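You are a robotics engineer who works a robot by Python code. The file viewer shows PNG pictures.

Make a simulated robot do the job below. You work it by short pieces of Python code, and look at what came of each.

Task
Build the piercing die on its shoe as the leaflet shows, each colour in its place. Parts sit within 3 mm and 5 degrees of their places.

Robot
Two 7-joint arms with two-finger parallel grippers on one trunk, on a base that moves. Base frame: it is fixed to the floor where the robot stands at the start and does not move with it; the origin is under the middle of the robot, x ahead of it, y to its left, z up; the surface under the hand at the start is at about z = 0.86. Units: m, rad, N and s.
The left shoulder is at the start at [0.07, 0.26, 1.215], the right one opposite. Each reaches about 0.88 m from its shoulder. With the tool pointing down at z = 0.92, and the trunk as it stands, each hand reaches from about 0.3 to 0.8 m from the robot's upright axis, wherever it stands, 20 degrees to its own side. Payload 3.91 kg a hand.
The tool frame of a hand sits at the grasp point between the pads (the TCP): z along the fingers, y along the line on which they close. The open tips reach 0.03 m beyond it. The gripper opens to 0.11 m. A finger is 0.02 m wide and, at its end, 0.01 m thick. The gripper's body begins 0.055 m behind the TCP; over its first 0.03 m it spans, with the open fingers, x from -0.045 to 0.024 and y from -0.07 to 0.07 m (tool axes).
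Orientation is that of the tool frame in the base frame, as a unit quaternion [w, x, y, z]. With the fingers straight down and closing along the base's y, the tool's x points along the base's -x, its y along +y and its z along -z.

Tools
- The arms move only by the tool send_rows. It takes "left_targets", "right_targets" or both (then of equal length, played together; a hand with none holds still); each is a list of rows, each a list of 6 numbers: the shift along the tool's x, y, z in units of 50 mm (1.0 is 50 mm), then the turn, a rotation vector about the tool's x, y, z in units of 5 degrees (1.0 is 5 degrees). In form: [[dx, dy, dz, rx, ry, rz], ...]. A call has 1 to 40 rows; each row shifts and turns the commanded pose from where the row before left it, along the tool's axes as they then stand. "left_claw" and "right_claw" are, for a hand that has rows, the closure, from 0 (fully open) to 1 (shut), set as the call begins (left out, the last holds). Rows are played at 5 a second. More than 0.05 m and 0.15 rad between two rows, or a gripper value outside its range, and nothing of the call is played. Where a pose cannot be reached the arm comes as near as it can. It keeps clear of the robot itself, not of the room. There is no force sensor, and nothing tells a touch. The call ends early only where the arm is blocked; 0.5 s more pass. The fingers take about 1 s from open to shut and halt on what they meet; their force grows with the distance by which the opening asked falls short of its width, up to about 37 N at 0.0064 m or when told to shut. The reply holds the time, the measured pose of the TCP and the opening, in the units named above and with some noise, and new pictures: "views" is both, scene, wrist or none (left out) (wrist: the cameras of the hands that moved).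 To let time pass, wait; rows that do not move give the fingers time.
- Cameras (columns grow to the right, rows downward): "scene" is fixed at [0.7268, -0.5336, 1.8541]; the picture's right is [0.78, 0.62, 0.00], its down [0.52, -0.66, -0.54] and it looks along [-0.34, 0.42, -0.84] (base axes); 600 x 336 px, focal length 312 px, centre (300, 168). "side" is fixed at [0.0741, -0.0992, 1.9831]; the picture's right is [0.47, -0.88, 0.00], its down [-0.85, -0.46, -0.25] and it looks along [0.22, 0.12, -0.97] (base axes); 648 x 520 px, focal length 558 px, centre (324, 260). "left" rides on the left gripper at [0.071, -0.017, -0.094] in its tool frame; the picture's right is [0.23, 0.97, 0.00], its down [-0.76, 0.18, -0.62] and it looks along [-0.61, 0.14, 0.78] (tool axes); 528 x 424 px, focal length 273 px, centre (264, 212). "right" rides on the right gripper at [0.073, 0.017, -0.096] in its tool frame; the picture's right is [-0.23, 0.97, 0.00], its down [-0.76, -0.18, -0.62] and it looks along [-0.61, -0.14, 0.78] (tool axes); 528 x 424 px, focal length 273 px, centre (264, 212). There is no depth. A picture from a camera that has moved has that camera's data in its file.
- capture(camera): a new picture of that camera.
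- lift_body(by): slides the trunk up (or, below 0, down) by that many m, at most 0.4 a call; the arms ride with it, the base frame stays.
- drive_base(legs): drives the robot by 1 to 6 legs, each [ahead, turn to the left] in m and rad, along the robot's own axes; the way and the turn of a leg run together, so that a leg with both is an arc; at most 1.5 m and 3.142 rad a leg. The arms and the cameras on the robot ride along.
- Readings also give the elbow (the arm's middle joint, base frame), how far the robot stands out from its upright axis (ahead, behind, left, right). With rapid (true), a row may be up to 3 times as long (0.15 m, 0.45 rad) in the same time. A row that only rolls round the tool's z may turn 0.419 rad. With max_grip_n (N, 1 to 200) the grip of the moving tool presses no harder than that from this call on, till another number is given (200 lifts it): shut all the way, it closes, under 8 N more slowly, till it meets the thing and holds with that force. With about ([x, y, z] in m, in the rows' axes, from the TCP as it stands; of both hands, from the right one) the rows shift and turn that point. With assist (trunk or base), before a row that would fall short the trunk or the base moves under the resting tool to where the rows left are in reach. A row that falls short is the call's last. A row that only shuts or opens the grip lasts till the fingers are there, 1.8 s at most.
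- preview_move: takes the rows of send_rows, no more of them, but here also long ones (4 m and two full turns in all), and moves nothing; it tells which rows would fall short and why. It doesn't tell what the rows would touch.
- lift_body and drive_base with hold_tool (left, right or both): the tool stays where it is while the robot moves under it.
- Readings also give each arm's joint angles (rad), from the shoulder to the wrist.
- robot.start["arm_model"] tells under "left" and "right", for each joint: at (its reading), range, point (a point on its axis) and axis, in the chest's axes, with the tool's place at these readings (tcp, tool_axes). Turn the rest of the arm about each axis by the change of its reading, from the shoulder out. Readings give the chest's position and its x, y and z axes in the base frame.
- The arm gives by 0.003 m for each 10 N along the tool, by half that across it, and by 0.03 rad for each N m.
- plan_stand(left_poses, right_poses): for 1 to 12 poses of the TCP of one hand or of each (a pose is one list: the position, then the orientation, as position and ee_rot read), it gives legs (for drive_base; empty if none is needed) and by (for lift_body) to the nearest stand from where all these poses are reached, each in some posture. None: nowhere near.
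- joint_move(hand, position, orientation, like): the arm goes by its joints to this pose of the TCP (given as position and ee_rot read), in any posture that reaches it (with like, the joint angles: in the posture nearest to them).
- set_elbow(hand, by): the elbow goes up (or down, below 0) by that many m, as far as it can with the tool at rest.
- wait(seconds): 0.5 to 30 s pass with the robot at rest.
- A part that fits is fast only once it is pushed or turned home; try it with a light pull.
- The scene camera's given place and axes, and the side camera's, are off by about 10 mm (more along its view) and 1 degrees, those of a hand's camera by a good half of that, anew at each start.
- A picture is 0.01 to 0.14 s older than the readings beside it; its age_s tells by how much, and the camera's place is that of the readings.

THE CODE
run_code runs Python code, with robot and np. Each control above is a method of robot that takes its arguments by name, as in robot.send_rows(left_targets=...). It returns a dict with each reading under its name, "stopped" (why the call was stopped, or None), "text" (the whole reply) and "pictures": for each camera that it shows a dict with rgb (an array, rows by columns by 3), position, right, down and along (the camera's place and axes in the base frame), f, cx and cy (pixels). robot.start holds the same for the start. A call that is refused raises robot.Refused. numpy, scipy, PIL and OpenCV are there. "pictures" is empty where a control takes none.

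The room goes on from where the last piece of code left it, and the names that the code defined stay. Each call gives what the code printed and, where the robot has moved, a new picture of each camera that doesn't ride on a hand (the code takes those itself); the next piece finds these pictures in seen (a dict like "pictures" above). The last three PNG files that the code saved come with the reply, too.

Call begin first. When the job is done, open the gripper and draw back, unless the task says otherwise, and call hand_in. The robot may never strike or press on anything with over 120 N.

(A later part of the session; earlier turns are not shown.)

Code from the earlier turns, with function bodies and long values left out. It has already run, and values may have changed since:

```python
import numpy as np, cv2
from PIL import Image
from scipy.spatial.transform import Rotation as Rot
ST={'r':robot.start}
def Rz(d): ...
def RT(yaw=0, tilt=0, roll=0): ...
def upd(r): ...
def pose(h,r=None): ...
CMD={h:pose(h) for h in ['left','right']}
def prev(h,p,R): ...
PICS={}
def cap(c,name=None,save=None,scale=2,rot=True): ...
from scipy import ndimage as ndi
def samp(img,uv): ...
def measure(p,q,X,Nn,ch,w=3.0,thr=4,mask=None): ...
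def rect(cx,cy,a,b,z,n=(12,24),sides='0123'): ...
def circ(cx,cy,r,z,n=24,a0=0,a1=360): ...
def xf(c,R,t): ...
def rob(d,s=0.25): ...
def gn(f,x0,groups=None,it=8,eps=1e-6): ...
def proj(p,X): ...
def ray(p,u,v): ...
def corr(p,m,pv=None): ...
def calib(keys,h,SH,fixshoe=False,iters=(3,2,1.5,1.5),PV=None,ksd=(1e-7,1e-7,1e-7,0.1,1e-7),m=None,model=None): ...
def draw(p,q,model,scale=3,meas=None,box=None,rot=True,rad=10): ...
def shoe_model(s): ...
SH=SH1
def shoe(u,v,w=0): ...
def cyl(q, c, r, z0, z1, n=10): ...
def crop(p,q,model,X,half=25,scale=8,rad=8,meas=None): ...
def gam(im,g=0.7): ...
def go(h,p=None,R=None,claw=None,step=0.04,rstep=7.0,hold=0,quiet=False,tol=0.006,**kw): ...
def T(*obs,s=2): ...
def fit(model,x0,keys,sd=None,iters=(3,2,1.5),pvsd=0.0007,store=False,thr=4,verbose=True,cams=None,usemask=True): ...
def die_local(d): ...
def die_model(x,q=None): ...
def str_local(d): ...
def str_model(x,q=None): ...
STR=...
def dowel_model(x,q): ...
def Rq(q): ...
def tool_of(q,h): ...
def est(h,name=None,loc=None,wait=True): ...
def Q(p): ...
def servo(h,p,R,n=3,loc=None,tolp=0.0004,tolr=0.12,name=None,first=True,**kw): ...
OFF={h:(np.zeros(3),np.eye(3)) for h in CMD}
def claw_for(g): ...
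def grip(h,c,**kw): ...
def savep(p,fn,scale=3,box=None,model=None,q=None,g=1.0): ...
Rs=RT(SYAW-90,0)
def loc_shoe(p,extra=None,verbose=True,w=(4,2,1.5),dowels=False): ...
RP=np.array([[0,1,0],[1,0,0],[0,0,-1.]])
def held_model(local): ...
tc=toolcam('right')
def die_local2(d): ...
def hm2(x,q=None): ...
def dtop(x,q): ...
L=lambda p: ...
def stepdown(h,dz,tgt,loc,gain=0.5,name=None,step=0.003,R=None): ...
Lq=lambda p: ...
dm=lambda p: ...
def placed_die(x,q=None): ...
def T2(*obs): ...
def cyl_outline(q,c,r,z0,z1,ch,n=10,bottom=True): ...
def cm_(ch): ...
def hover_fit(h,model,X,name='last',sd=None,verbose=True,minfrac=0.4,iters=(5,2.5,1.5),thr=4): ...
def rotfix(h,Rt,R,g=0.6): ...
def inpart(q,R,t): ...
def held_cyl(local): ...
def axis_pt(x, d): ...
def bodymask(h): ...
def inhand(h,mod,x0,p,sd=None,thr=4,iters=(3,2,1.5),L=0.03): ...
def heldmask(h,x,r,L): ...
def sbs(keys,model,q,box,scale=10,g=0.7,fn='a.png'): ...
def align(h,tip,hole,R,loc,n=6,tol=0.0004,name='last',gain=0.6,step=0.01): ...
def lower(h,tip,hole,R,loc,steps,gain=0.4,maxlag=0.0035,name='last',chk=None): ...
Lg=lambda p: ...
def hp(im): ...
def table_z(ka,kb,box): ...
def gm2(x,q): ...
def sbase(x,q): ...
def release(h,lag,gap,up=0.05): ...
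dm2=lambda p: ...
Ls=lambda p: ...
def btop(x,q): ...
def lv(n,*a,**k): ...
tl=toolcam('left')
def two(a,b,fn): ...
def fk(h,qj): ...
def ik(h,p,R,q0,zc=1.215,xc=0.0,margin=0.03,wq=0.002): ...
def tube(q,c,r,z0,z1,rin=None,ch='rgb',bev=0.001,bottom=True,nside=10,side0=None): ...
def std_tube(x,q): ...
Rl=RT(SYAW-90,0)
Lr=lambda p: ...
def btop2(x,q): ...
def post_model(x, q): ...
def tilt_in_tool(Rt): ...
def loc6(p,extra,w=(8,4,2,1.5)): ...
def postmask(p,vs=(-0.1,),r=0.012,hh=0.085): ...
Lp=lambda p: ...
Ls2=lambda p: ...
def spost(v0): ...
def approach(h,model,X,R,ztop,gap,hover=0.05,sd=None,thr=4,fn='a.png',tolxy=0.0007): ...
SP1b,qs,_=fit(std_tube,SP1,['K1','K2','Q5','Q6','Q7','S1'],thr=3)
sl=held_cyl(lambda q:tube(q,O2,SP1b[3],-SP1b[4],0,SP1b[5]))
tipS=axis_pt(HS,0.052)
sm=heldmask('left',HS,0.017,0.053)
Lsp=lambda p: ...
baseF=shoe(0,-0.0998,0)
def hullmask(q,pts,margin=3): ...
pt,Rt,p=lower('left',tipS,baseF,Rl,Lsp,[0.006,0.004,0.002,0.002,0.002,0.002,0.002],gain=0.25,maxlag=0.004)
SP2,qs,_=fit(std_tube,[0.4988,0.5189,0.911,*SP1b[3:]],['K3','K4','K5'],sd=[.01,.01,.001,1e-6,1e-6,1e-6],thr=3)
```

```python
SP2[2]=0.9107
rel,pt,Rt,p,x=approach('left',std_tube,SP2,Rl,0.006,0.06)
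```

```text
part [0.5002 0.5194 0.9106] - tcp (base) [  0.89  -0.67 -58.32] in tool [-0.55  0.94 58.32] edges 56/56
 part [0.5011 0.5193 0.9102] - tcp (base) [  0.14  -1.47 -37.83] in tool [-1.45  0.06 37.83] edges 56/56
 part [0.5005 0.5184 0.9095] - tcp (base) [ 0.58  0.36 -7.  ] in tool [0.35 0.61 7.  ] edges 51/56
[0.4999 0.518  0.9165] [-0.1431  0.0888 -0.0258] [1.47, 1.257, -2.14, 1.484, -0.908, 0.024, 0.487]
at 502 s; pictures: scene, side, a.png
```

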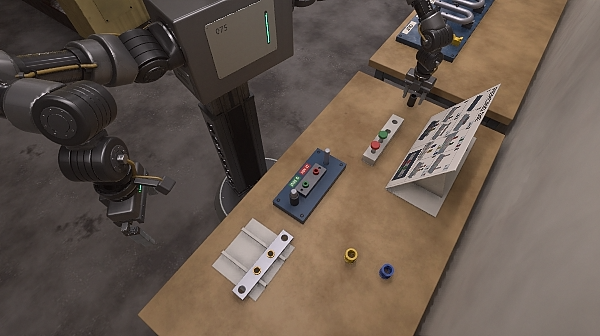

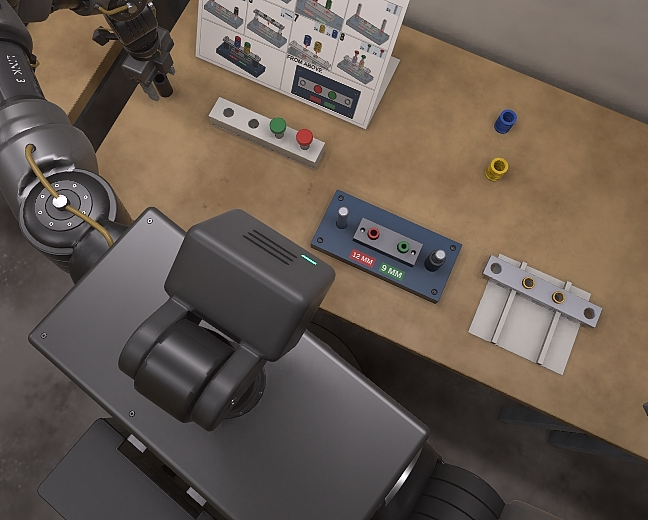

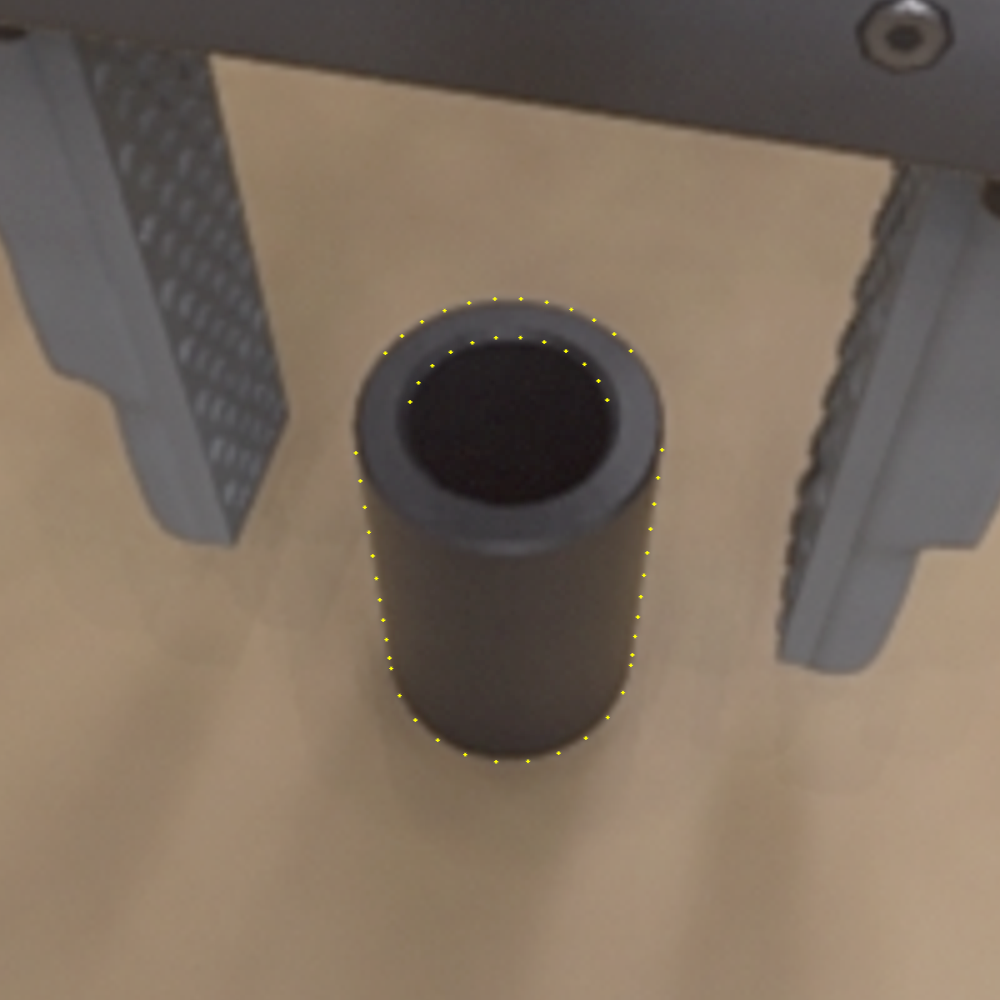

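```python
relS=Rt.T@rel
grip('left',1.0,max_grip_n=30)
pt,Rt,p=est('left','S5')
HS=inhand('left',sl,np.r_[relS*[1,0,1],tilt_in_tool(Rt)],p,sd=[.001,.001,.0004,.002,.002],L=0.052,thr=3)
print('tcp-table',pt[2]-0.8585)
go('left',CMD['left'][0]+[0,0,0.15],step=0.02,tol=0.008)
go('left',shoe(0,0.1,0.18),Rl,step=0.03,tol=0.008)
pt,Rt,p=est('left','S6')
inhand('left',sl,HS,p,L=0.052,thr=3)
sbs(['S5','S6'],sl(HS,tl),tl,(228,120,308,232),7,g=0.6,fn='b.png')
tipS=axis_pt(HS,0.0515); sm=heldmask('left',HS,0.017,0.053)
OFF['left']=(CMD['left'][0]-pt,np.eye(3))
topN=shoe(-0.0001,0.0999,0.0795)
pt,Rt,p=align('left',tipS,topN+[0,0,0.005],Rl,Lsp,tol=0.0005)
pt,Rt,p=lower('left',tipS,topN,Rl,Lsp,[0.003,0.003,0.003,0.004,0.005],maxlag=0.003)
savep(p,'a.png',5,box=(170,20,370,240),g=0.7)
```

```text
gap 0.0309
   in hand top [ 0.29 -0.14  7.55] tilt [-0.12  0.05] tip [ 0.34 -0.03 59.55] edges 50/56 []
tcp-table 0.059837670966104706
left pos [0.5025 0.5172 1.0662] err mm [ 0.8 -1.6 -1.4] rot err deg [-0.22  0.13  0.01] gap 0.0309 t 506.8
left pos [0.4001 0.0273 1.0672] err mm [-2.  -1.3 -1.8] rot err deg [ 0.08  0.08 -0.04] gap 0.0309 t 510.6
   in hand top [ 0.31 -0.04  7.84] tilt [-0.14 -0.52] tip [-0.16  0.08 59.84] edges 50/56 []
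 align err [-2.33 -0.76 -0.76] deg [ 0.09 -0.05  0.01]
 align err [-0.65  0.04 -0.38] deg [ 0.03 -0.11 -0.1 ]
 align err [-0.71  0.23  0.11] deg [-0.01 -0.06 -0.01]
 align err [-0.76  0.27  0.11] deg [-0.01 -0.06 -0.01]
 align err [ 0.2   0.2  -0.27] deg [ 0.14 -0.05 -0.09]
 tip [-0.1  -0.07  1.71] lag -0.6 cmd-true [0.5 1.7] rot [-0.15  0.09  0.05] gap 0.0309
 tip [-1.12 -0.32 -0.85] lag -0.1 cmd-true [1.5 2.1] rot [-0.04  0.05  0.08] gap 0.0309
 tip [ 0.18  0.01 -4.42] lag -0.7 cmd-true [0.6 1.8] rot [-0.09  0.1   0.1 ] gap 0.0309
 tip [ 0.05  0.74 -7.71] lag 0.0 cmd-true [1.  1.3] rot [ 0.14 -0.26 -0.48] gap 0.0309
 tip [ -0.42  -0.49 -12.08] lag 0.6 cmd-true [1.6 2.3] rot [ 0.16 -0.3  -0.04] gap 0.0309
at 524 s; pictures: scene, side, b.png, a.png
```

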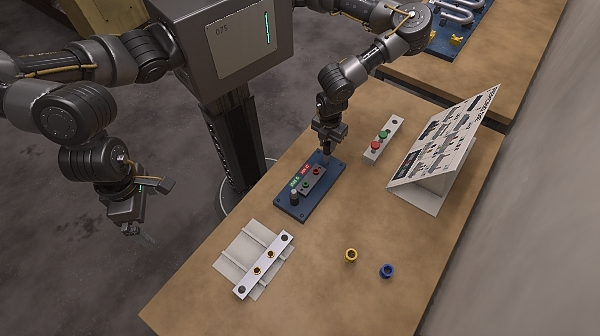

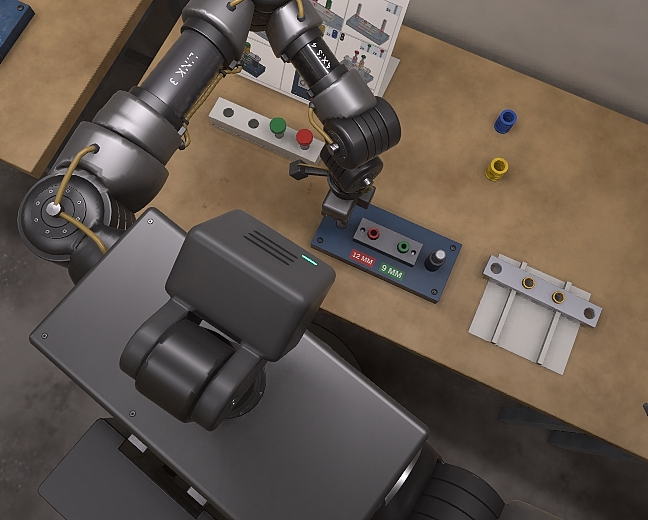

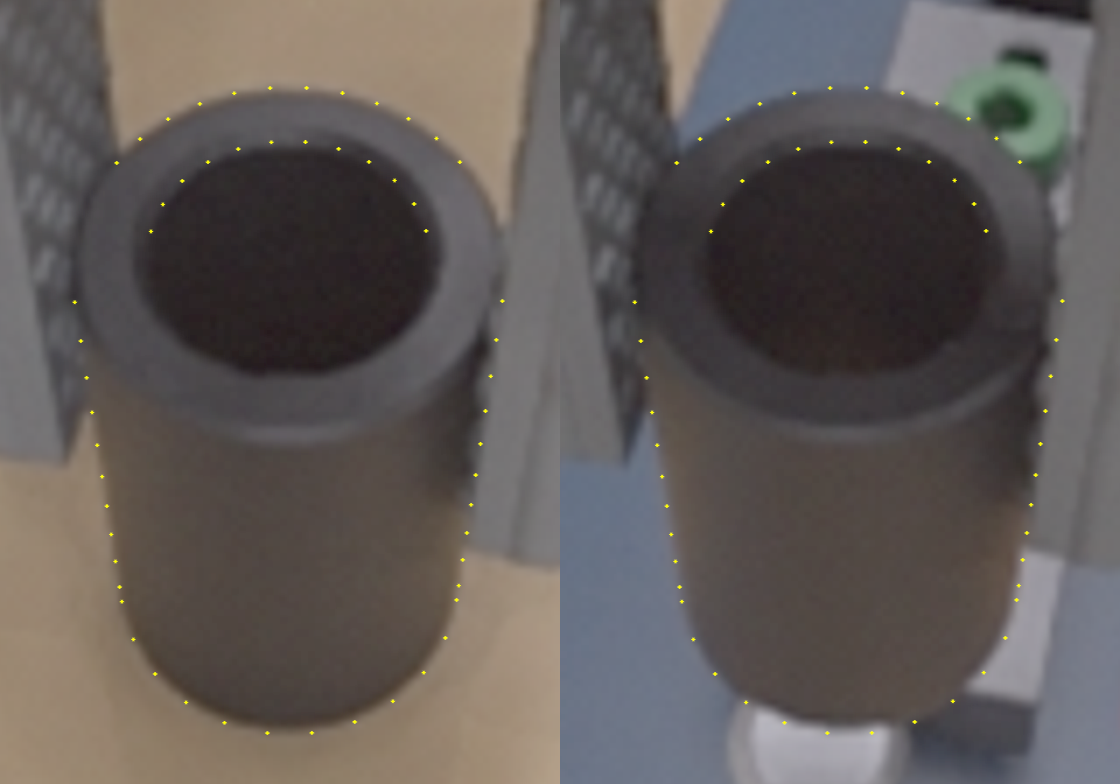

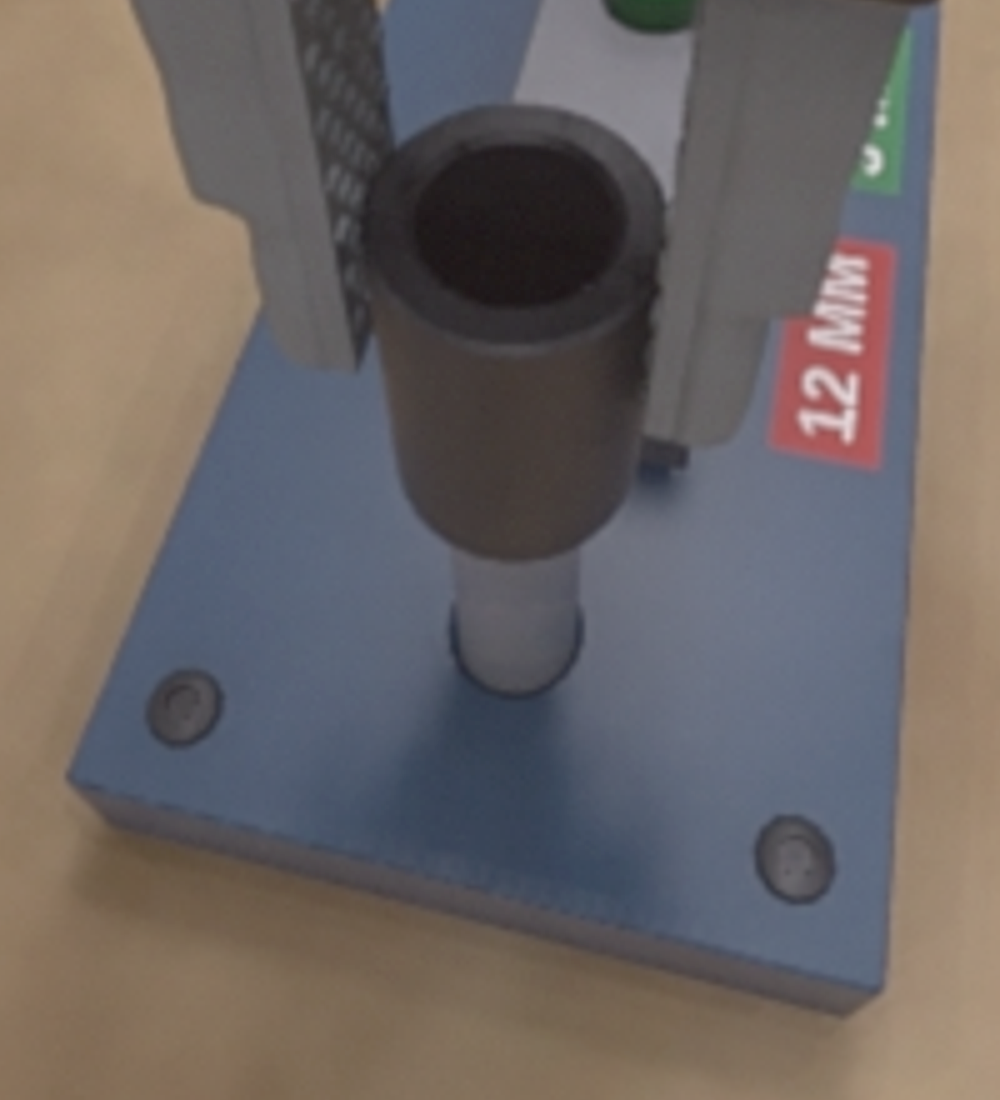

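```python
baseN=shoe(-0.0001,0.0999,0)
pt,Rt,p=lower('left',tipS,baseN,Rl,Lsp,[0.006]+[0.008]*7+[0.003,0.002,0.002,0.002,0.002,0.002],gain=0.25,maxlag=0.004)
print(pt)
savep(p,'a.png',5,box=(170,70,370,270),g=0.7)
if abs((pt+Rt@tipS-baseN)[2])<0.0018:
    release('left',0.005,0.06,up=0.11)
```

```text
tip [ 0.04 -0.11 61.22] lag 0.5 cmd-true [1.  1.8] rot [-0.11  0.03  0.1 ] gap 0.0309
 tip [-0.23 -0.07 52.47] lag -0.3 cmd-true [1.1 1.8] rot [-0.06  0.12 -0.06] gap 0.0309
 tip [ 0.11  0.06 43.73] lag -1.0 cmd-true [0.9 1.7] rot [-0.07  0.08  0.1 ] gap 0.0309
 tip [ 0.12 -0.57 37.33] lag 0.6 cmd-true [0.7 2.3] rot [-0.01  0.14  0.01] gap 0.0309
 tip [ 0.19  0.86 27.98] lag -0.8 cmd-true [1.1 1.2] rot [ 0.14 -0.32 -0.03] gap 0.0309
 tip [ 0.18  0.21 19.59] lag -1.2 cmd-true [1.1 1.8] rot [ 0.23 -0.27 -0.  ] gap 0.0309
 tip [-0.34  0.69 11.28] lag -1.5 cmd-true [1.2 0.9] rot [-0.21  0.1   0.09] gap 0.0309
 tip [-0.83  0.04  4.02] lag -0.7 cmd-true [2.  1.3] rot [-0.21 -0.12  0.08] gap 0.0309
 tip [-0.55 -0.07  0.1 ] lag -1.7 cmd-true [1.8 1.3] rot [-0.18  0.02  0.1 ] gap 0.0309
 tip [-0.59  0.07 -0.03] lag 0.2 cmd-true [2.1 1.1] rot [-0.2  -0.08  0.1 ] gap 0.0309
 tip [-0.48  0.15 -0.01] lag 2.2 cmd-true [2.  1.2] rot [ 0.07  0.11 -0.47] gap 0.0309
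 tip [-0.55  0.07 -0.07] lag 4.2 cmd-true [2.3 1.2] rot [-0.01 -0.03 -0.08] gap 0.0309
 contact
[0.4015 0.0283 0.948 ]
gap 0.0601
left pos [0.4035 0.0278 1.0569] err mm [-0.3 -1.7 -1.6] rot err deg [-0.27  0.17  0.05] gap 0.0601 t 544.6
at 545 s; pictures: scene, side, a.png
```

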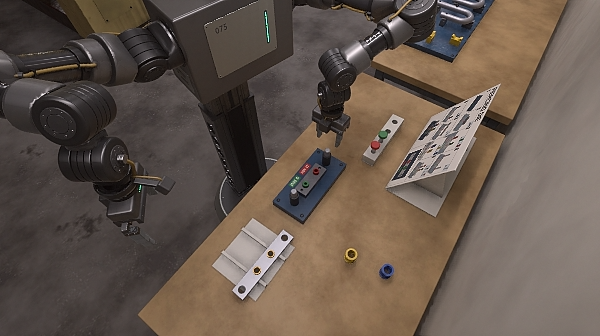

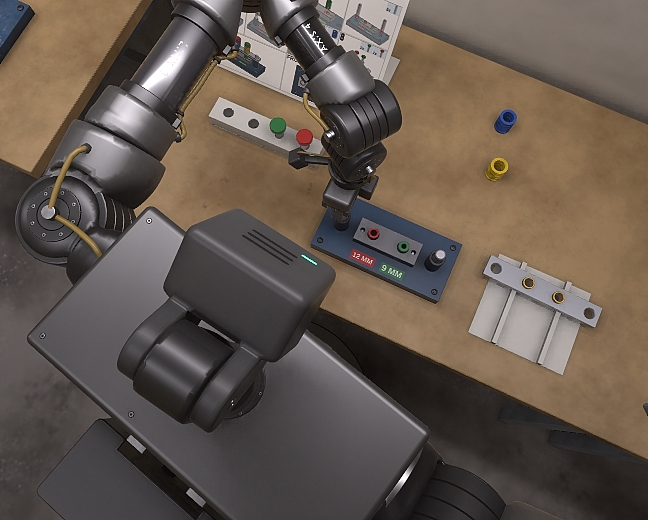

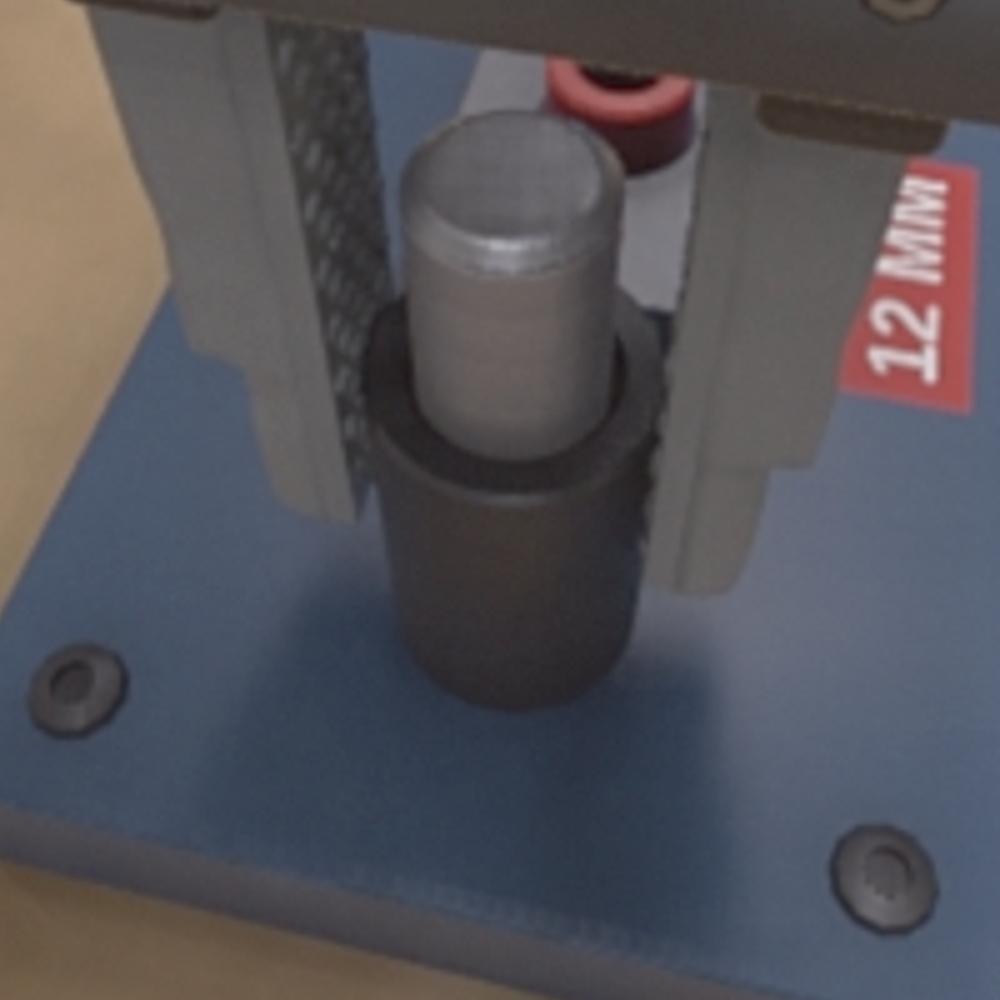

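```python
go('left',[0.47,0.22,1.20],Rl,claw=0,step=0.04,tol=0.008)
r=upd(robot.drive_base(legs=[[0,0.185]])); print(r['robot x, y, heading'],r['stopped'])
r=upd(robot.lift_body(by=-0.12)); print(r['text'])
upd(robot.wait(seconds=1))
for h in CMD: CMD[h]=pose(h)
Rst=RT(np.degrees(STR[3])-90,0)
prev('right',[STR[0],STR[1],1.0],Rst)
go('right',[STR[0],STR[1],1.0],Rst,tol=0.008,claw=0)
pt,Rt,p=est('right','T1')
x,_,_=fit(str_model,STR,['T1'],sd=[.005,.005,.001,.02]+[1e-6]*7,pvsd=1e-6); print((x[:4]-STR[:4])*1000)
savep(p,'a.png',4,box=(100,0,440,290),model=str_model(x),g=0.9)
```

```text
left pos [0.4702 0.2166 1.1939] err mm [ 0.2 -3.4 -6.1] rot err deg [-0.33  0.15 -0.04] gap 0.1096 t 546.6
[0.0002, -0.0028, -0.0] None
time: 550.5
left_position: [0.4234, 0.2998, 1.0739]
left_ee_rot: [0.001, 0.617, 0.787, -0.002]
left_finger_gap: 0.1096
left_joint angles: [2.204, 0.778, -2.079, 2.244, -1.264, 0.319, 1.642]
left_elbow: [0.3107, 0.5043, 1.3962]
right_position: [0.3996, -0.45, 1.1415]
right_ee_rot: [0.004, 0.866, 0.499, 0.0]
right_finger_gap: 0.1099
right_joint angles: [2.651, 1.033, -2.433, 2.094, -1.449, 0.469, -1.752]
right_elbow: [0.1941, -0.5763, 1.411]
trunk travel left (down, up): [-0.745, 0.195]
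robot x, y, heading: [0.0002, -0.0028, -0.0]
stands out: [0.493, 0.284, 0.584, 0.657]
chest position: [0.0009, -0.0, 1.2363]
chest axes: [[1.0, 0.001, 0.0], [-0.001, 1.0, 0.0001], [0.0, -0.0001, 1.0]]
every row is in reach
right pos [ 0.4693 -0.3851  1.0019] err mm [0.3 2.3 1.9] rot err deg [0.16 0.   0.21] gap 0.1099 t 553.0
fit [ 468.89 -388.67  884.86   18.48   21.28  119.44  100.11   11.84   32.01   12.      2.75] sd [0.05 0.15 0.25 0.87 0.   0.   0.   0.   0.   0.   0.  ] mad 0.23 n 138
[-0.1465 -1.2417 -0.5247 -0.5081]
at 554 s; pictures: scene, side, a.png
```

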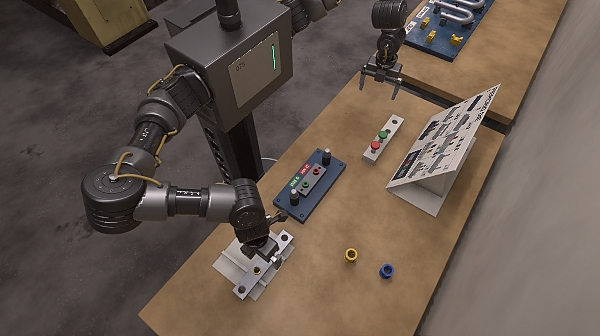

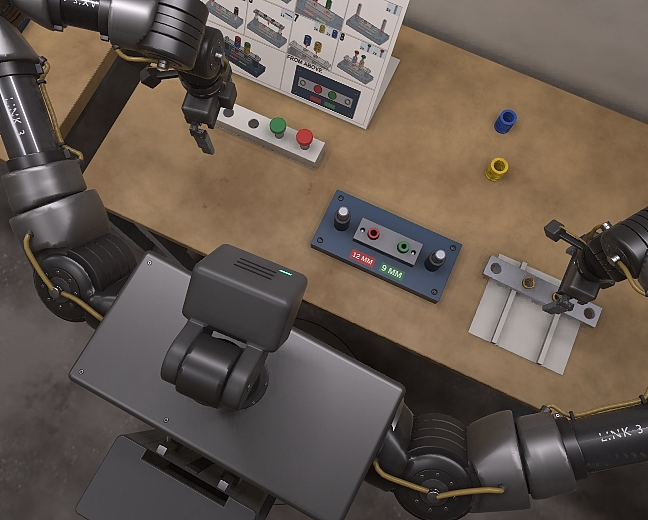

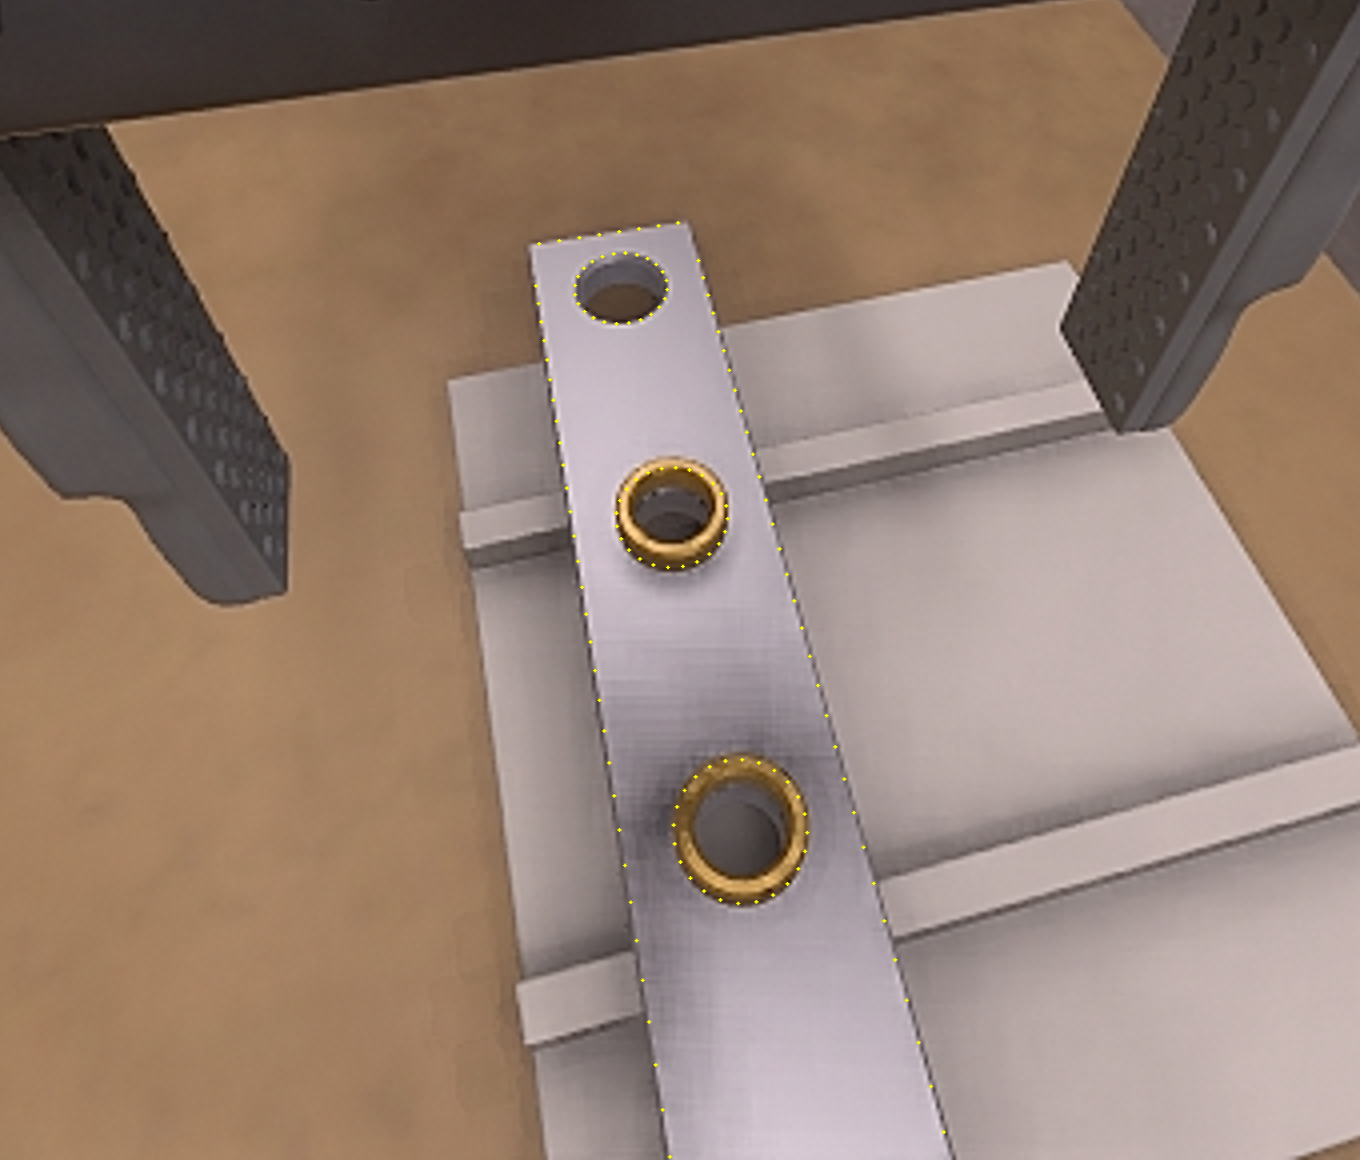

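```python
def bush(q,v,ro,hb,ri):
    c=np.array([0,v]); d=np.array(q['position'][:2])-c; a=np.degrees(np.arctan2(d[1],d[0]))
    return [(circ(0,v,ro,hb-0.0006,14,a+105,a+255),'rgb'),(circ(0,v,ro,0,14,a-75,a+75),'rgb'),(circ(0,v,ri,hb-0.0006,12,a+110,a+250),'dark')]
def str_local2(q,d):
    a,b,r1,ro,hb,ri,ri2=d
    return [(rect(0,0,a,b,0,(8,36)),'rgb'),(circ(0,0.1,r1,0),'rgb'),(circ(0,-0.1,r1,0),'rgb')]+bush(q,0.032,ro,hb,ri)+bush(q,-0.032,ro,hb,ri2)
def str_model2(x,q):
    R=Rz(np.degrees(x[3])); return [(xf(c,R,x[:3]),ch) for c,ch in str_local2(inpart(q,R,x[:3]),x[4:11])]
STR2,qs,_=fit(str_model2,np.r_[STR[:6],0.0118,0.012,0.006,0.009,0.009],['D1','D2','D3','D4','D5','D6','T1'])
sds=[.003,.003,.001,.01]+[1e-6]*7
go('right',[STR2[0],STR2[1]-0.001,0.935],Rst,claw=claw_for(0.07),step=0.02,hold=2,tol=0.008)
rel,pt,Rt,p,x=hover_fit('right',str_model2,STR2,sd=sds,minfrac=0.3)
go('right',CMD['right'][0]+[rel[0]*.7,rel[1]*.7,rel[2]+0.0135],rotfix('right',Rt,Rst),step=0.008,tol=0.008)
for i in range(3):
    rel,pt,Rt,p,x=hover_fit('right',str_model2,STR2,sd=sds,minfrac=0.3)
    er=np.degrees(Rot.from_matrix(Rt@Rst.T).as_rotvec()); print(er,np.degrees(x[3]))
    if np.hypot(*rel[:2])<0.0008 and np.abs(er).max()<0.2 or i==2: break
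    go('right',CMD['right'][0]+[rel[0]*.6,rel[1]*.6,(rel[2]+0.0135)*.6],rotfix('right',Rt,Rst),tol=0.008)
savep(p,'a.png',4,box=(100,0,440,290),model=str_model2(x,Q(p)),g=0.9)
```

```text
fit [ 468.93 -387.53  885.96   18.91   21.23  119.32   11.83   11.54    4.13   10.67   10.72] sd [0.27 0.27 0.29 0.33 0.03 0.09 0.04 0.04 0.17 0.08 0.11] mad 0.28 n 1133
right pos [ 0.4685 -0.3886  0.9367] err mm [-0.4 -0.1  1.7] rot err deg [ 0.24  0.08 -0.12] gap 0.0701 t 554.8
 part [ 0.4706 -0.388   0.8857] - tcp (base) [  1.7    1.   -51.51] in tool [ 0.8   1.69 51.51] edges 147/216
right pos [ 0.4696 -0.3891  0.8987] err mm [-0.5 -1.3  1.7] rot err deg [0.19 0.06 0.25] gap 0.0701 t 556.8
 part [ 0.4691 -0.3876  0.8851] - tcp (base) [ -0.63   0.67 -13.01] in tool [ 0.64 -0.63 13.01] edges 100/216
[ 0.1889 -0.0389  0.0978] 1.083615401426987
right pos [ 0.4695 -0.3892  0.8988] err mm [-0.2 -1.8  1.5] rot err deg [ 0.55 -0.04  0.14] gap 0.0701 t 557.6
 part [ 0.4691 -0.3877  0.885 ] - tcp (base) [ -0.62   0.62 -13.17] in tool [ 0.59 -0.62 13.18] edges 106/216
[ 0.1945 -0.0465  0.0941] 1.0264454922377884
right pos [ 0.4689 -0.3898  0.8979] err mm [-0.5 -2.7  0.4] rot err deg [ 0.26 -0.31  0.36] gap 0.0701 t 558.7
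 part [ 0.4696 -0.3888  0.8854] - tcp (base) [  0.99   0.13 -12.91] in tool [ 0.14  0.93 12.92] edges 95/216
[-0.1293 -0.2818  0.0858] 1.1230573154945926
at 559 s; pictures: scene, side, a.png
```

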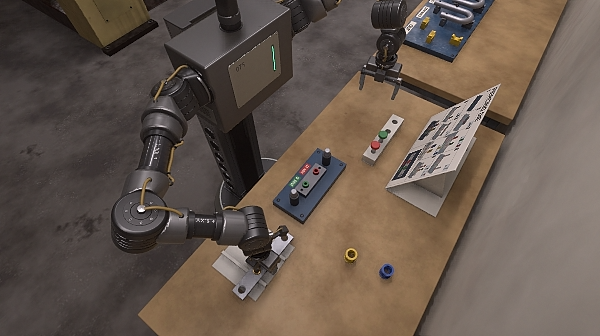

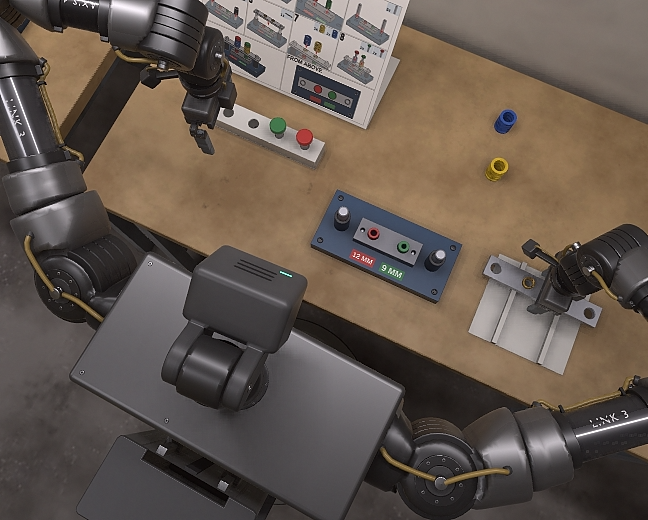

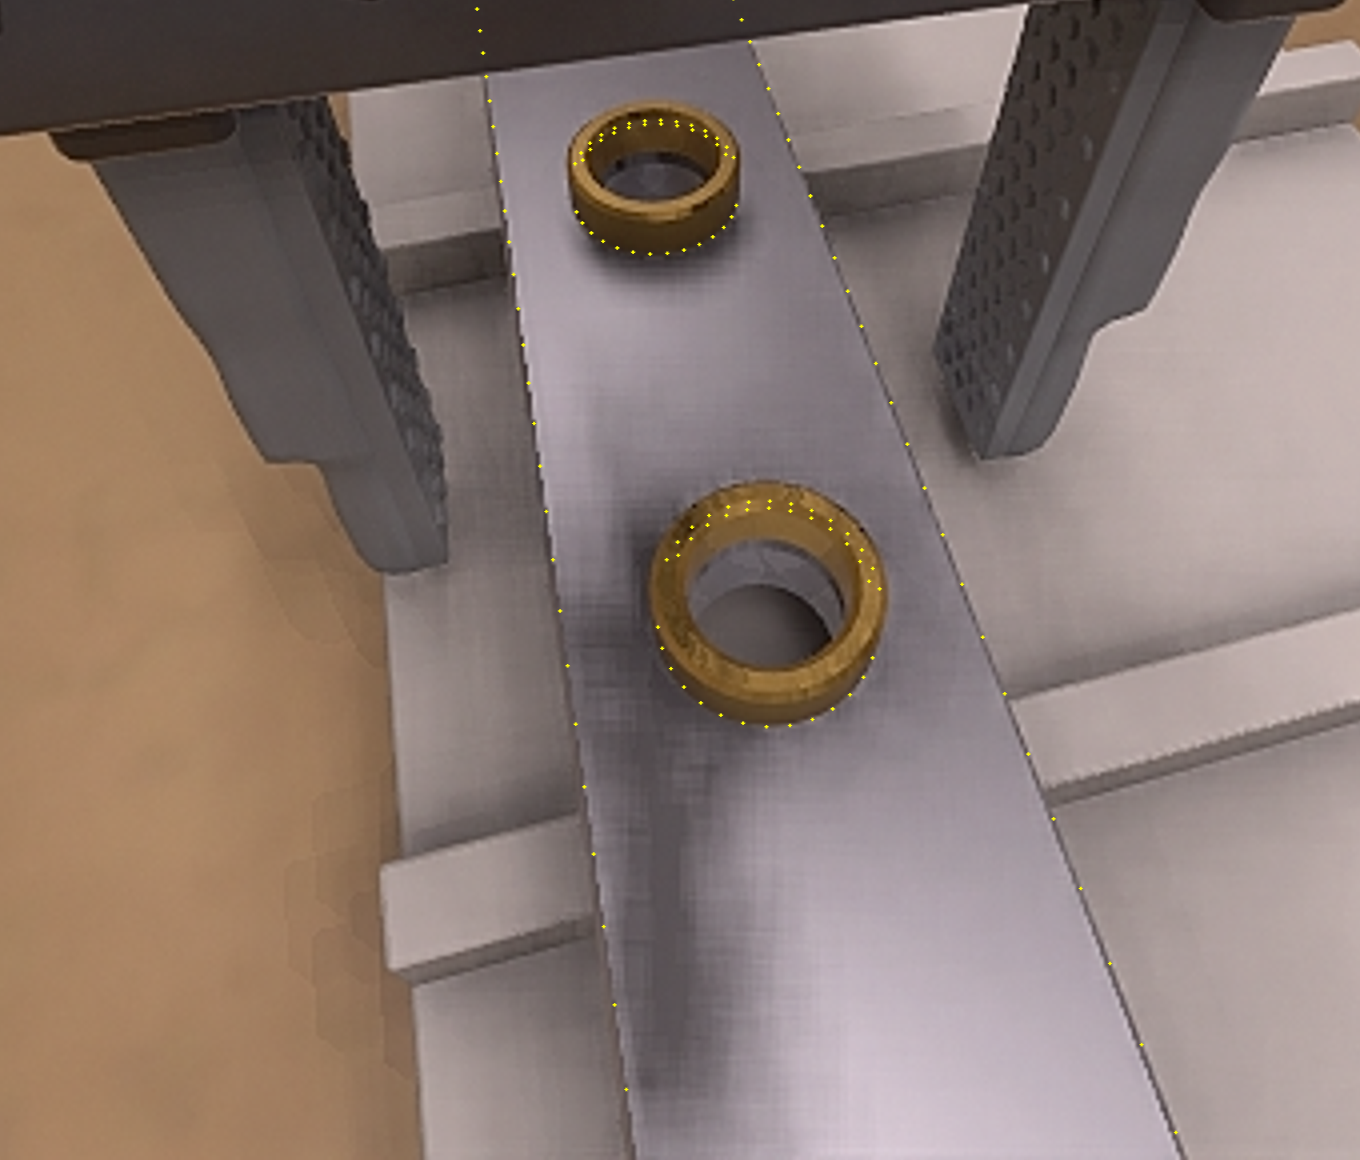

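```python
PICS['T2']=p
STR2,qs,_=fit(str_model2,np.r_[STR2[:7],0.0117,0.008,0.0088,0.0088],['D1','D2','D3','D4','D5','D6','T1','T2'],iters=(2,1.5,1.5))
savep(p,'b.png',6,box=(200,80,340,290),model=str_model2(STR2,qs[-1]),q=qs[-1],g=0.9)
pt_c,_=tool_of(qs[-1],'right'); relT=Rt.T@(STR2[:3]-pt_c); print(relT*1000)
grip('right',1.0,max_grip_n=200)
def hstr(x,q):
    R=Rot.from_rotvec(x[3:6]).as_matrix()@RP
    return [(xf(c,R,x[:3]),ch) for c,ch in str_local2(inpart(q,R,x[:3]),STR2[4:11])]
def inhand_str(p,x0):
    x,_,ME=fit(hstr,x0,[p],sd=[.002,.001,.0007,.002,.02,.005],pvsd=1e-6,cams=[tc],verbose=False,iters=(2.5,1.5))
    print('   plate in hand',np.round(x[:3]*1000,2),np.round(np.degrees(x[3:6]),2),sum(len(m[0]) for m in ME[0])); return x
pt,Rt,p=est('right','T3'); print('tilt by pose',np.degrees(tilt_in_tool(Rt)))
HT=inhand_str(p,np.r_[relT*[1,0,1],tilt_in_tool(Rt),0])
go('right',CMD['right'][0]+[0,0,0.03],step=0.006,tol=0.008)
pt,Rt,p=est('right','T4'); inhand_str(p,HT)
go('right',CMD['right'][0]+[0,0,0.12],step=0.02,tol=0.008)
pt,Rt,p=est('right','T5'); x=inhand_str(p,HT)
savep(p,'a.png',4,box=(100,0,440,290),model=hstr(x,tc),q=tc,g=0.9)
```

```text
fit [ 469.05 -387.81  885.76   19.08   21.24  119.32   11.83   11.68    7.8     9.48    9.51] sd [0.25 0.25 0.27 0.31 0.03 0.09 0.04 0.04 0.15 0.06 0.08] mad 0.25 n 1215
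[-0.0857  0.9443 13.0139]
gap 0.0435
tilt by pose [0.1676 0.2978]
   plate in hand [-0.06 -0.07 12.98] [ 0.19  0.37 -0.03] 91
right pos [ 0.4695 -0.3873  0.9284] err mm [ 0.1 -0.2  0.9] rot err deg [ 0.18 -0.23  0.12] gap 0.0435 t 563.4
   plate in hand [ 0.13  0.03 12.68] [ 0.21  0.62 -0.07] 90
right pos [ 0.4687 -0.3879  1.0491] err mm [-0.7 -0.8  1.6] rot err deg [ 0.18 -0.23  0.12] gap 0.0435 t 565.6
   plate in hand [ 0.23  0.1  12.53] [ 0.2   0.78 -0.03] 94
at 566 s; pictures: scene, side, b.png, a.png
```

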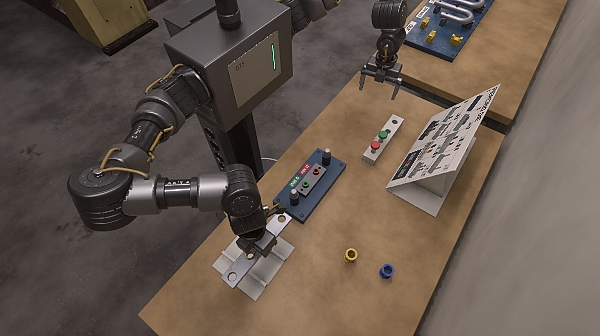

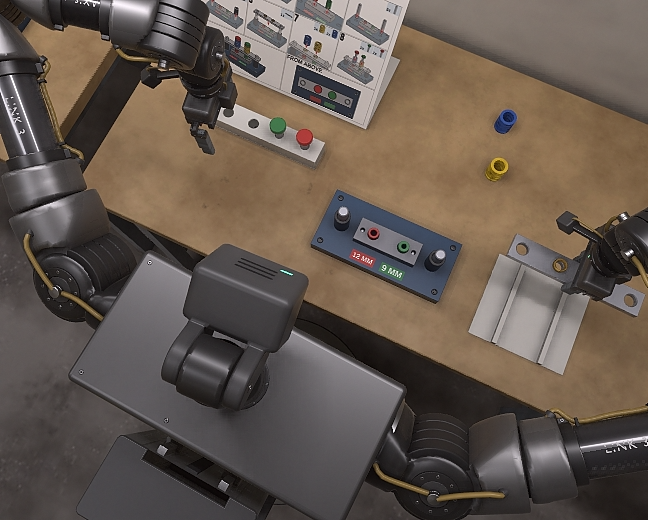

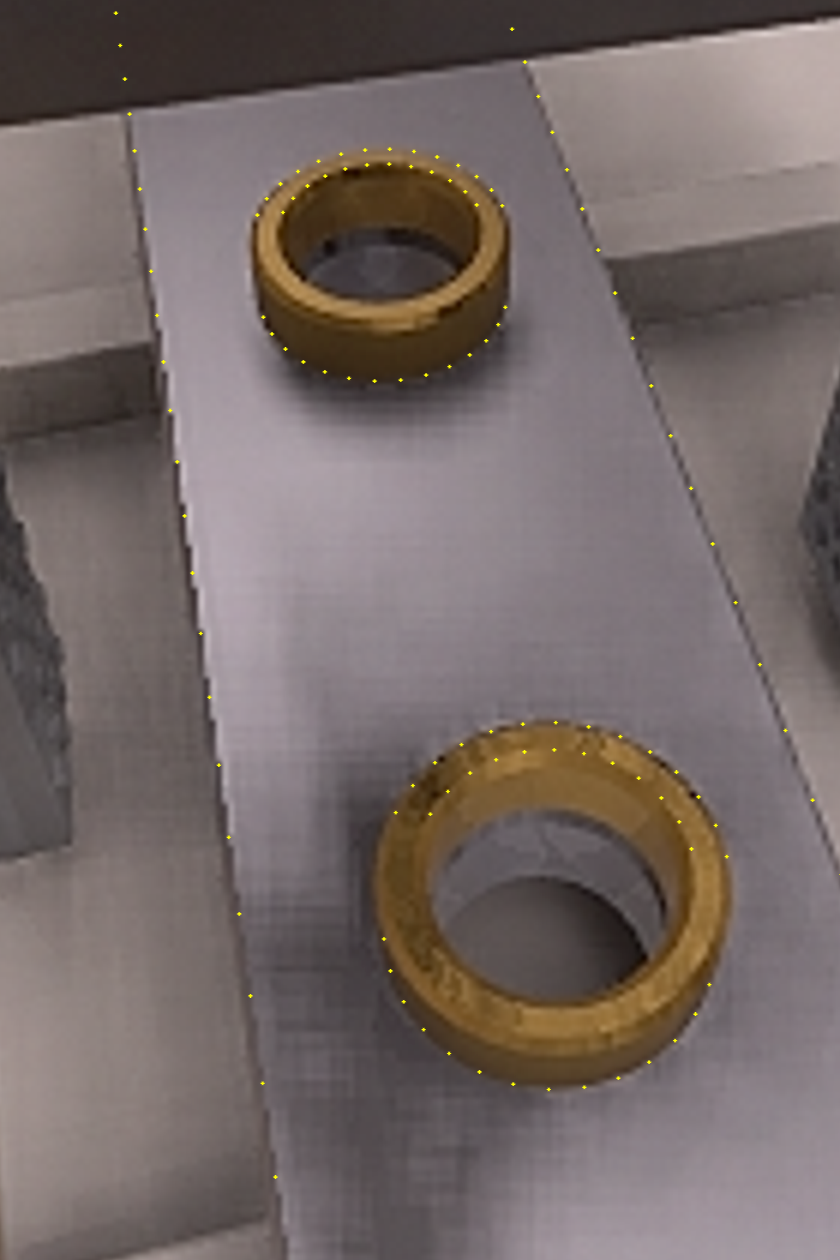

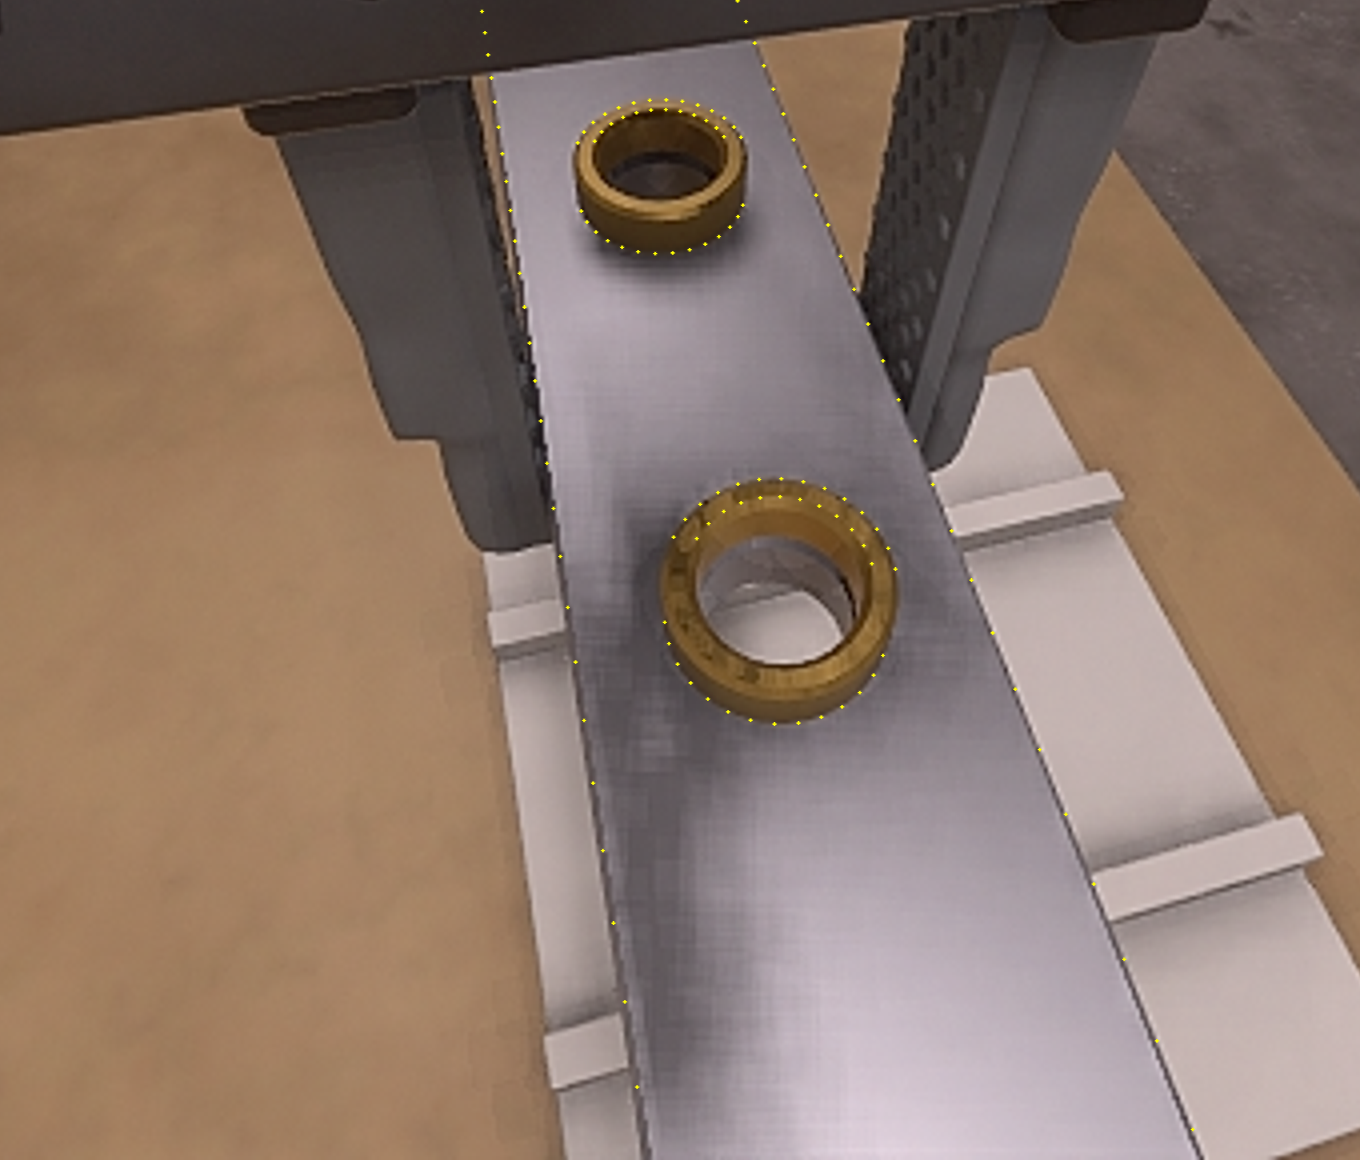

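```python
def shift(ka,kb,box):
    a=PICS[ka]['rgb'][box[1]:box[3],box[0]:box[2]].astype(np.float32); b=PICS[kb]['rgb'][box[1]:box[3],box[0]:box[2]].astype(np.float32)
    f=lambda c:(c[...,0]-c[...,2])/(c.sum(-1)+30)
    def cen(c):
        w=np.clip(f(c)-0.1,0,0.08); return np.array(ndi.center_of_mass(w))[::-1]
    return cen(b)-cen(a)
print(shift('T3','T5',(212,105,280,175)),shift('T3','T5',(250,222,300,270)))
HT=np.r_[0.0,0.0,0.0129,np.radians([0.15,0.4,-0.03])]
Rtp=Rs@Rot.from_rotvec(HT[3:6]).as_matrix().T
tipT=HT[:3]+Rot.from_rotvec(HT[3:6]).as_matrix()@np.array([0,0,0.012])
go('right',shoe(0,0,0.16),Rtp,step=0.025,tol=0.008)
tm=hullmask(tc,[[x,y,z] for x in(-.12,.12) for y in(-.023,.023) for z in(0.011,0.026)])
Lt=lambda p:loc_shoe(p,dm2(p)|tm|postmask(p,(-0.1,0.1),r=0.017),verbose=True)
pt,Rt,p=est('right','T6',loc=Lt); OFF['right']=(CMD['right'][0]-pt,CMD['right'][1]@Rt.T)
inhand_str(p,HT)
topT=shoe(0,0,0.0795)
def align(h,tip,hole,R,loc,n=6,tol=0.0004,name='last',gain=0.6,step=0.01,tolyaw=9,tolr=0.4):
    go(h,hole-R@tip+OFF[h][0],OFF[h][1]@R,step=step,quiet=True,tol=0.01)
    for i in range(n+1):
        pt,Rt,p=est(h,name,loc); e=hole-(pt+Rt@tip); er=Rot.from_matrix(R@Rt.T).as_rotvec()
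        print(' align err',np.round(e*1000,2),'deg',np.round(np.degrees(er),2))
        if (np.hypot(*e[:2])<tol and np.degrees(np.abs(er[:2])).max()<tolr and abs(np.degrees(er[2]))<tolyaw) or i==n: break
        Rn=Rot.from_rotvec(0.5*er).as_matrix()@CMD[h][1]
        go(h,CMD[h][0]+gain*e-(Rn-CMD[h][1])@tip,Rn,quiet=True,tol=0.012)
    OFF[h]=(CMD[h][0]-pt,CMD[h][1]@Rt.T); ST['pt']=pt; ST['Rt']=Rt; ST['lag0']=(CMD[h][0]-pt)[2]
    return pt,Rt,p
pt,Rt,p=align('right',tipT,topT+[0,0,0.006],Rtp,Lt,tol=0.0005,tolyaw=0.2,tolr=0.3)
savep(p,'a.png',4,box=(100,0,440,290),model=shoe_model(SH),g=0.9)
ps=cap('side'); pc=cap('scene')
Image.fromarray(np.hstack([np.array(Image.fromarray(ps['rgb'][170:310,310:480]).resize((850,700),Image.BICUBIC)),np.array(Image.fromarray(pc['rgb'][130:230,265:355]).resize((630,700),Image.BICUBIC))])).save('b.png')
```

```text
[-0.1123  0.1551] [-0.1215 -0.0113]
right pos [ 0.4041 -0.0739  1.0511] err mm [-3.4 -2.7  2.1] rot err deg [0.31 0.09 0.16] gap 0.0435 t 569.4
  loc d [-0.31 -0.02 -0.06] sd [0.18 0.7  0.69] n [19, 0, 0, 0, 0] mad 0.20
   plate in hand [-0.2  -0.08 13.41] [ 0.15 -0.2  -0.08] 83
  loc d [-0.17 -0.01  0.29] sd [0.08 0.7  0.21] n [33, 0, 0, 0, 0] mad 0.16
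 align err [-2.71 -0.59 -1.95] deg [0.21 0.18 0.18]
  loc d [-0.62 -0.03  0.55] sd [0.08 0.7  0.22] n [31, 0, 0, 0, 0] mad 0.16
 align err [-1.13 -0.39  0.12] deg [0.16 0.15 0.27]
  loc d [-0.14 -0.01 -0.26] sd [0.09 0.7  0.29] n [21, 0, 0, 0, 0] mad 0.09
 align err [ 0.2  -1.28  0.44] deg [0.14 0.16 0.15]
  loc d [-1.34 -0.07 -0.3 ] sd [0.18 0.7  0.68] n [17, 0, 0, 0, 0] mad 0.23
 align err [0.18 0.66 0.13] deg [-0.31 -0.23 -0.26]
  loc d [-0.33 -0.02 -0.02] sd [0.09 0.7  0.25] n [24, 0, 0, 0, 0] mad 0.11
 align err [-0.38  0.77  0.44] deg [0.14 0.1  0.29]
  loc d [ 0.25  0.01 -0.24] sd [0.1 0.7 0.3] n [20, 0, 0, 0, 0] mad 0.22
 align err [-0.34 -0.4   0.53] deg [ 0.19  0.08 -0.25]
  loc d [0.03 0.   0.01] sd [0.18 0.7  0.68] n [17, 0, 0, 0, 0] mad 0.21
 align err [-0.27 -0.08 -0.12] deg [ 0.16 -0.06 -0.21]
at 579 s; pictures: scene, side, a.png, b.png
```

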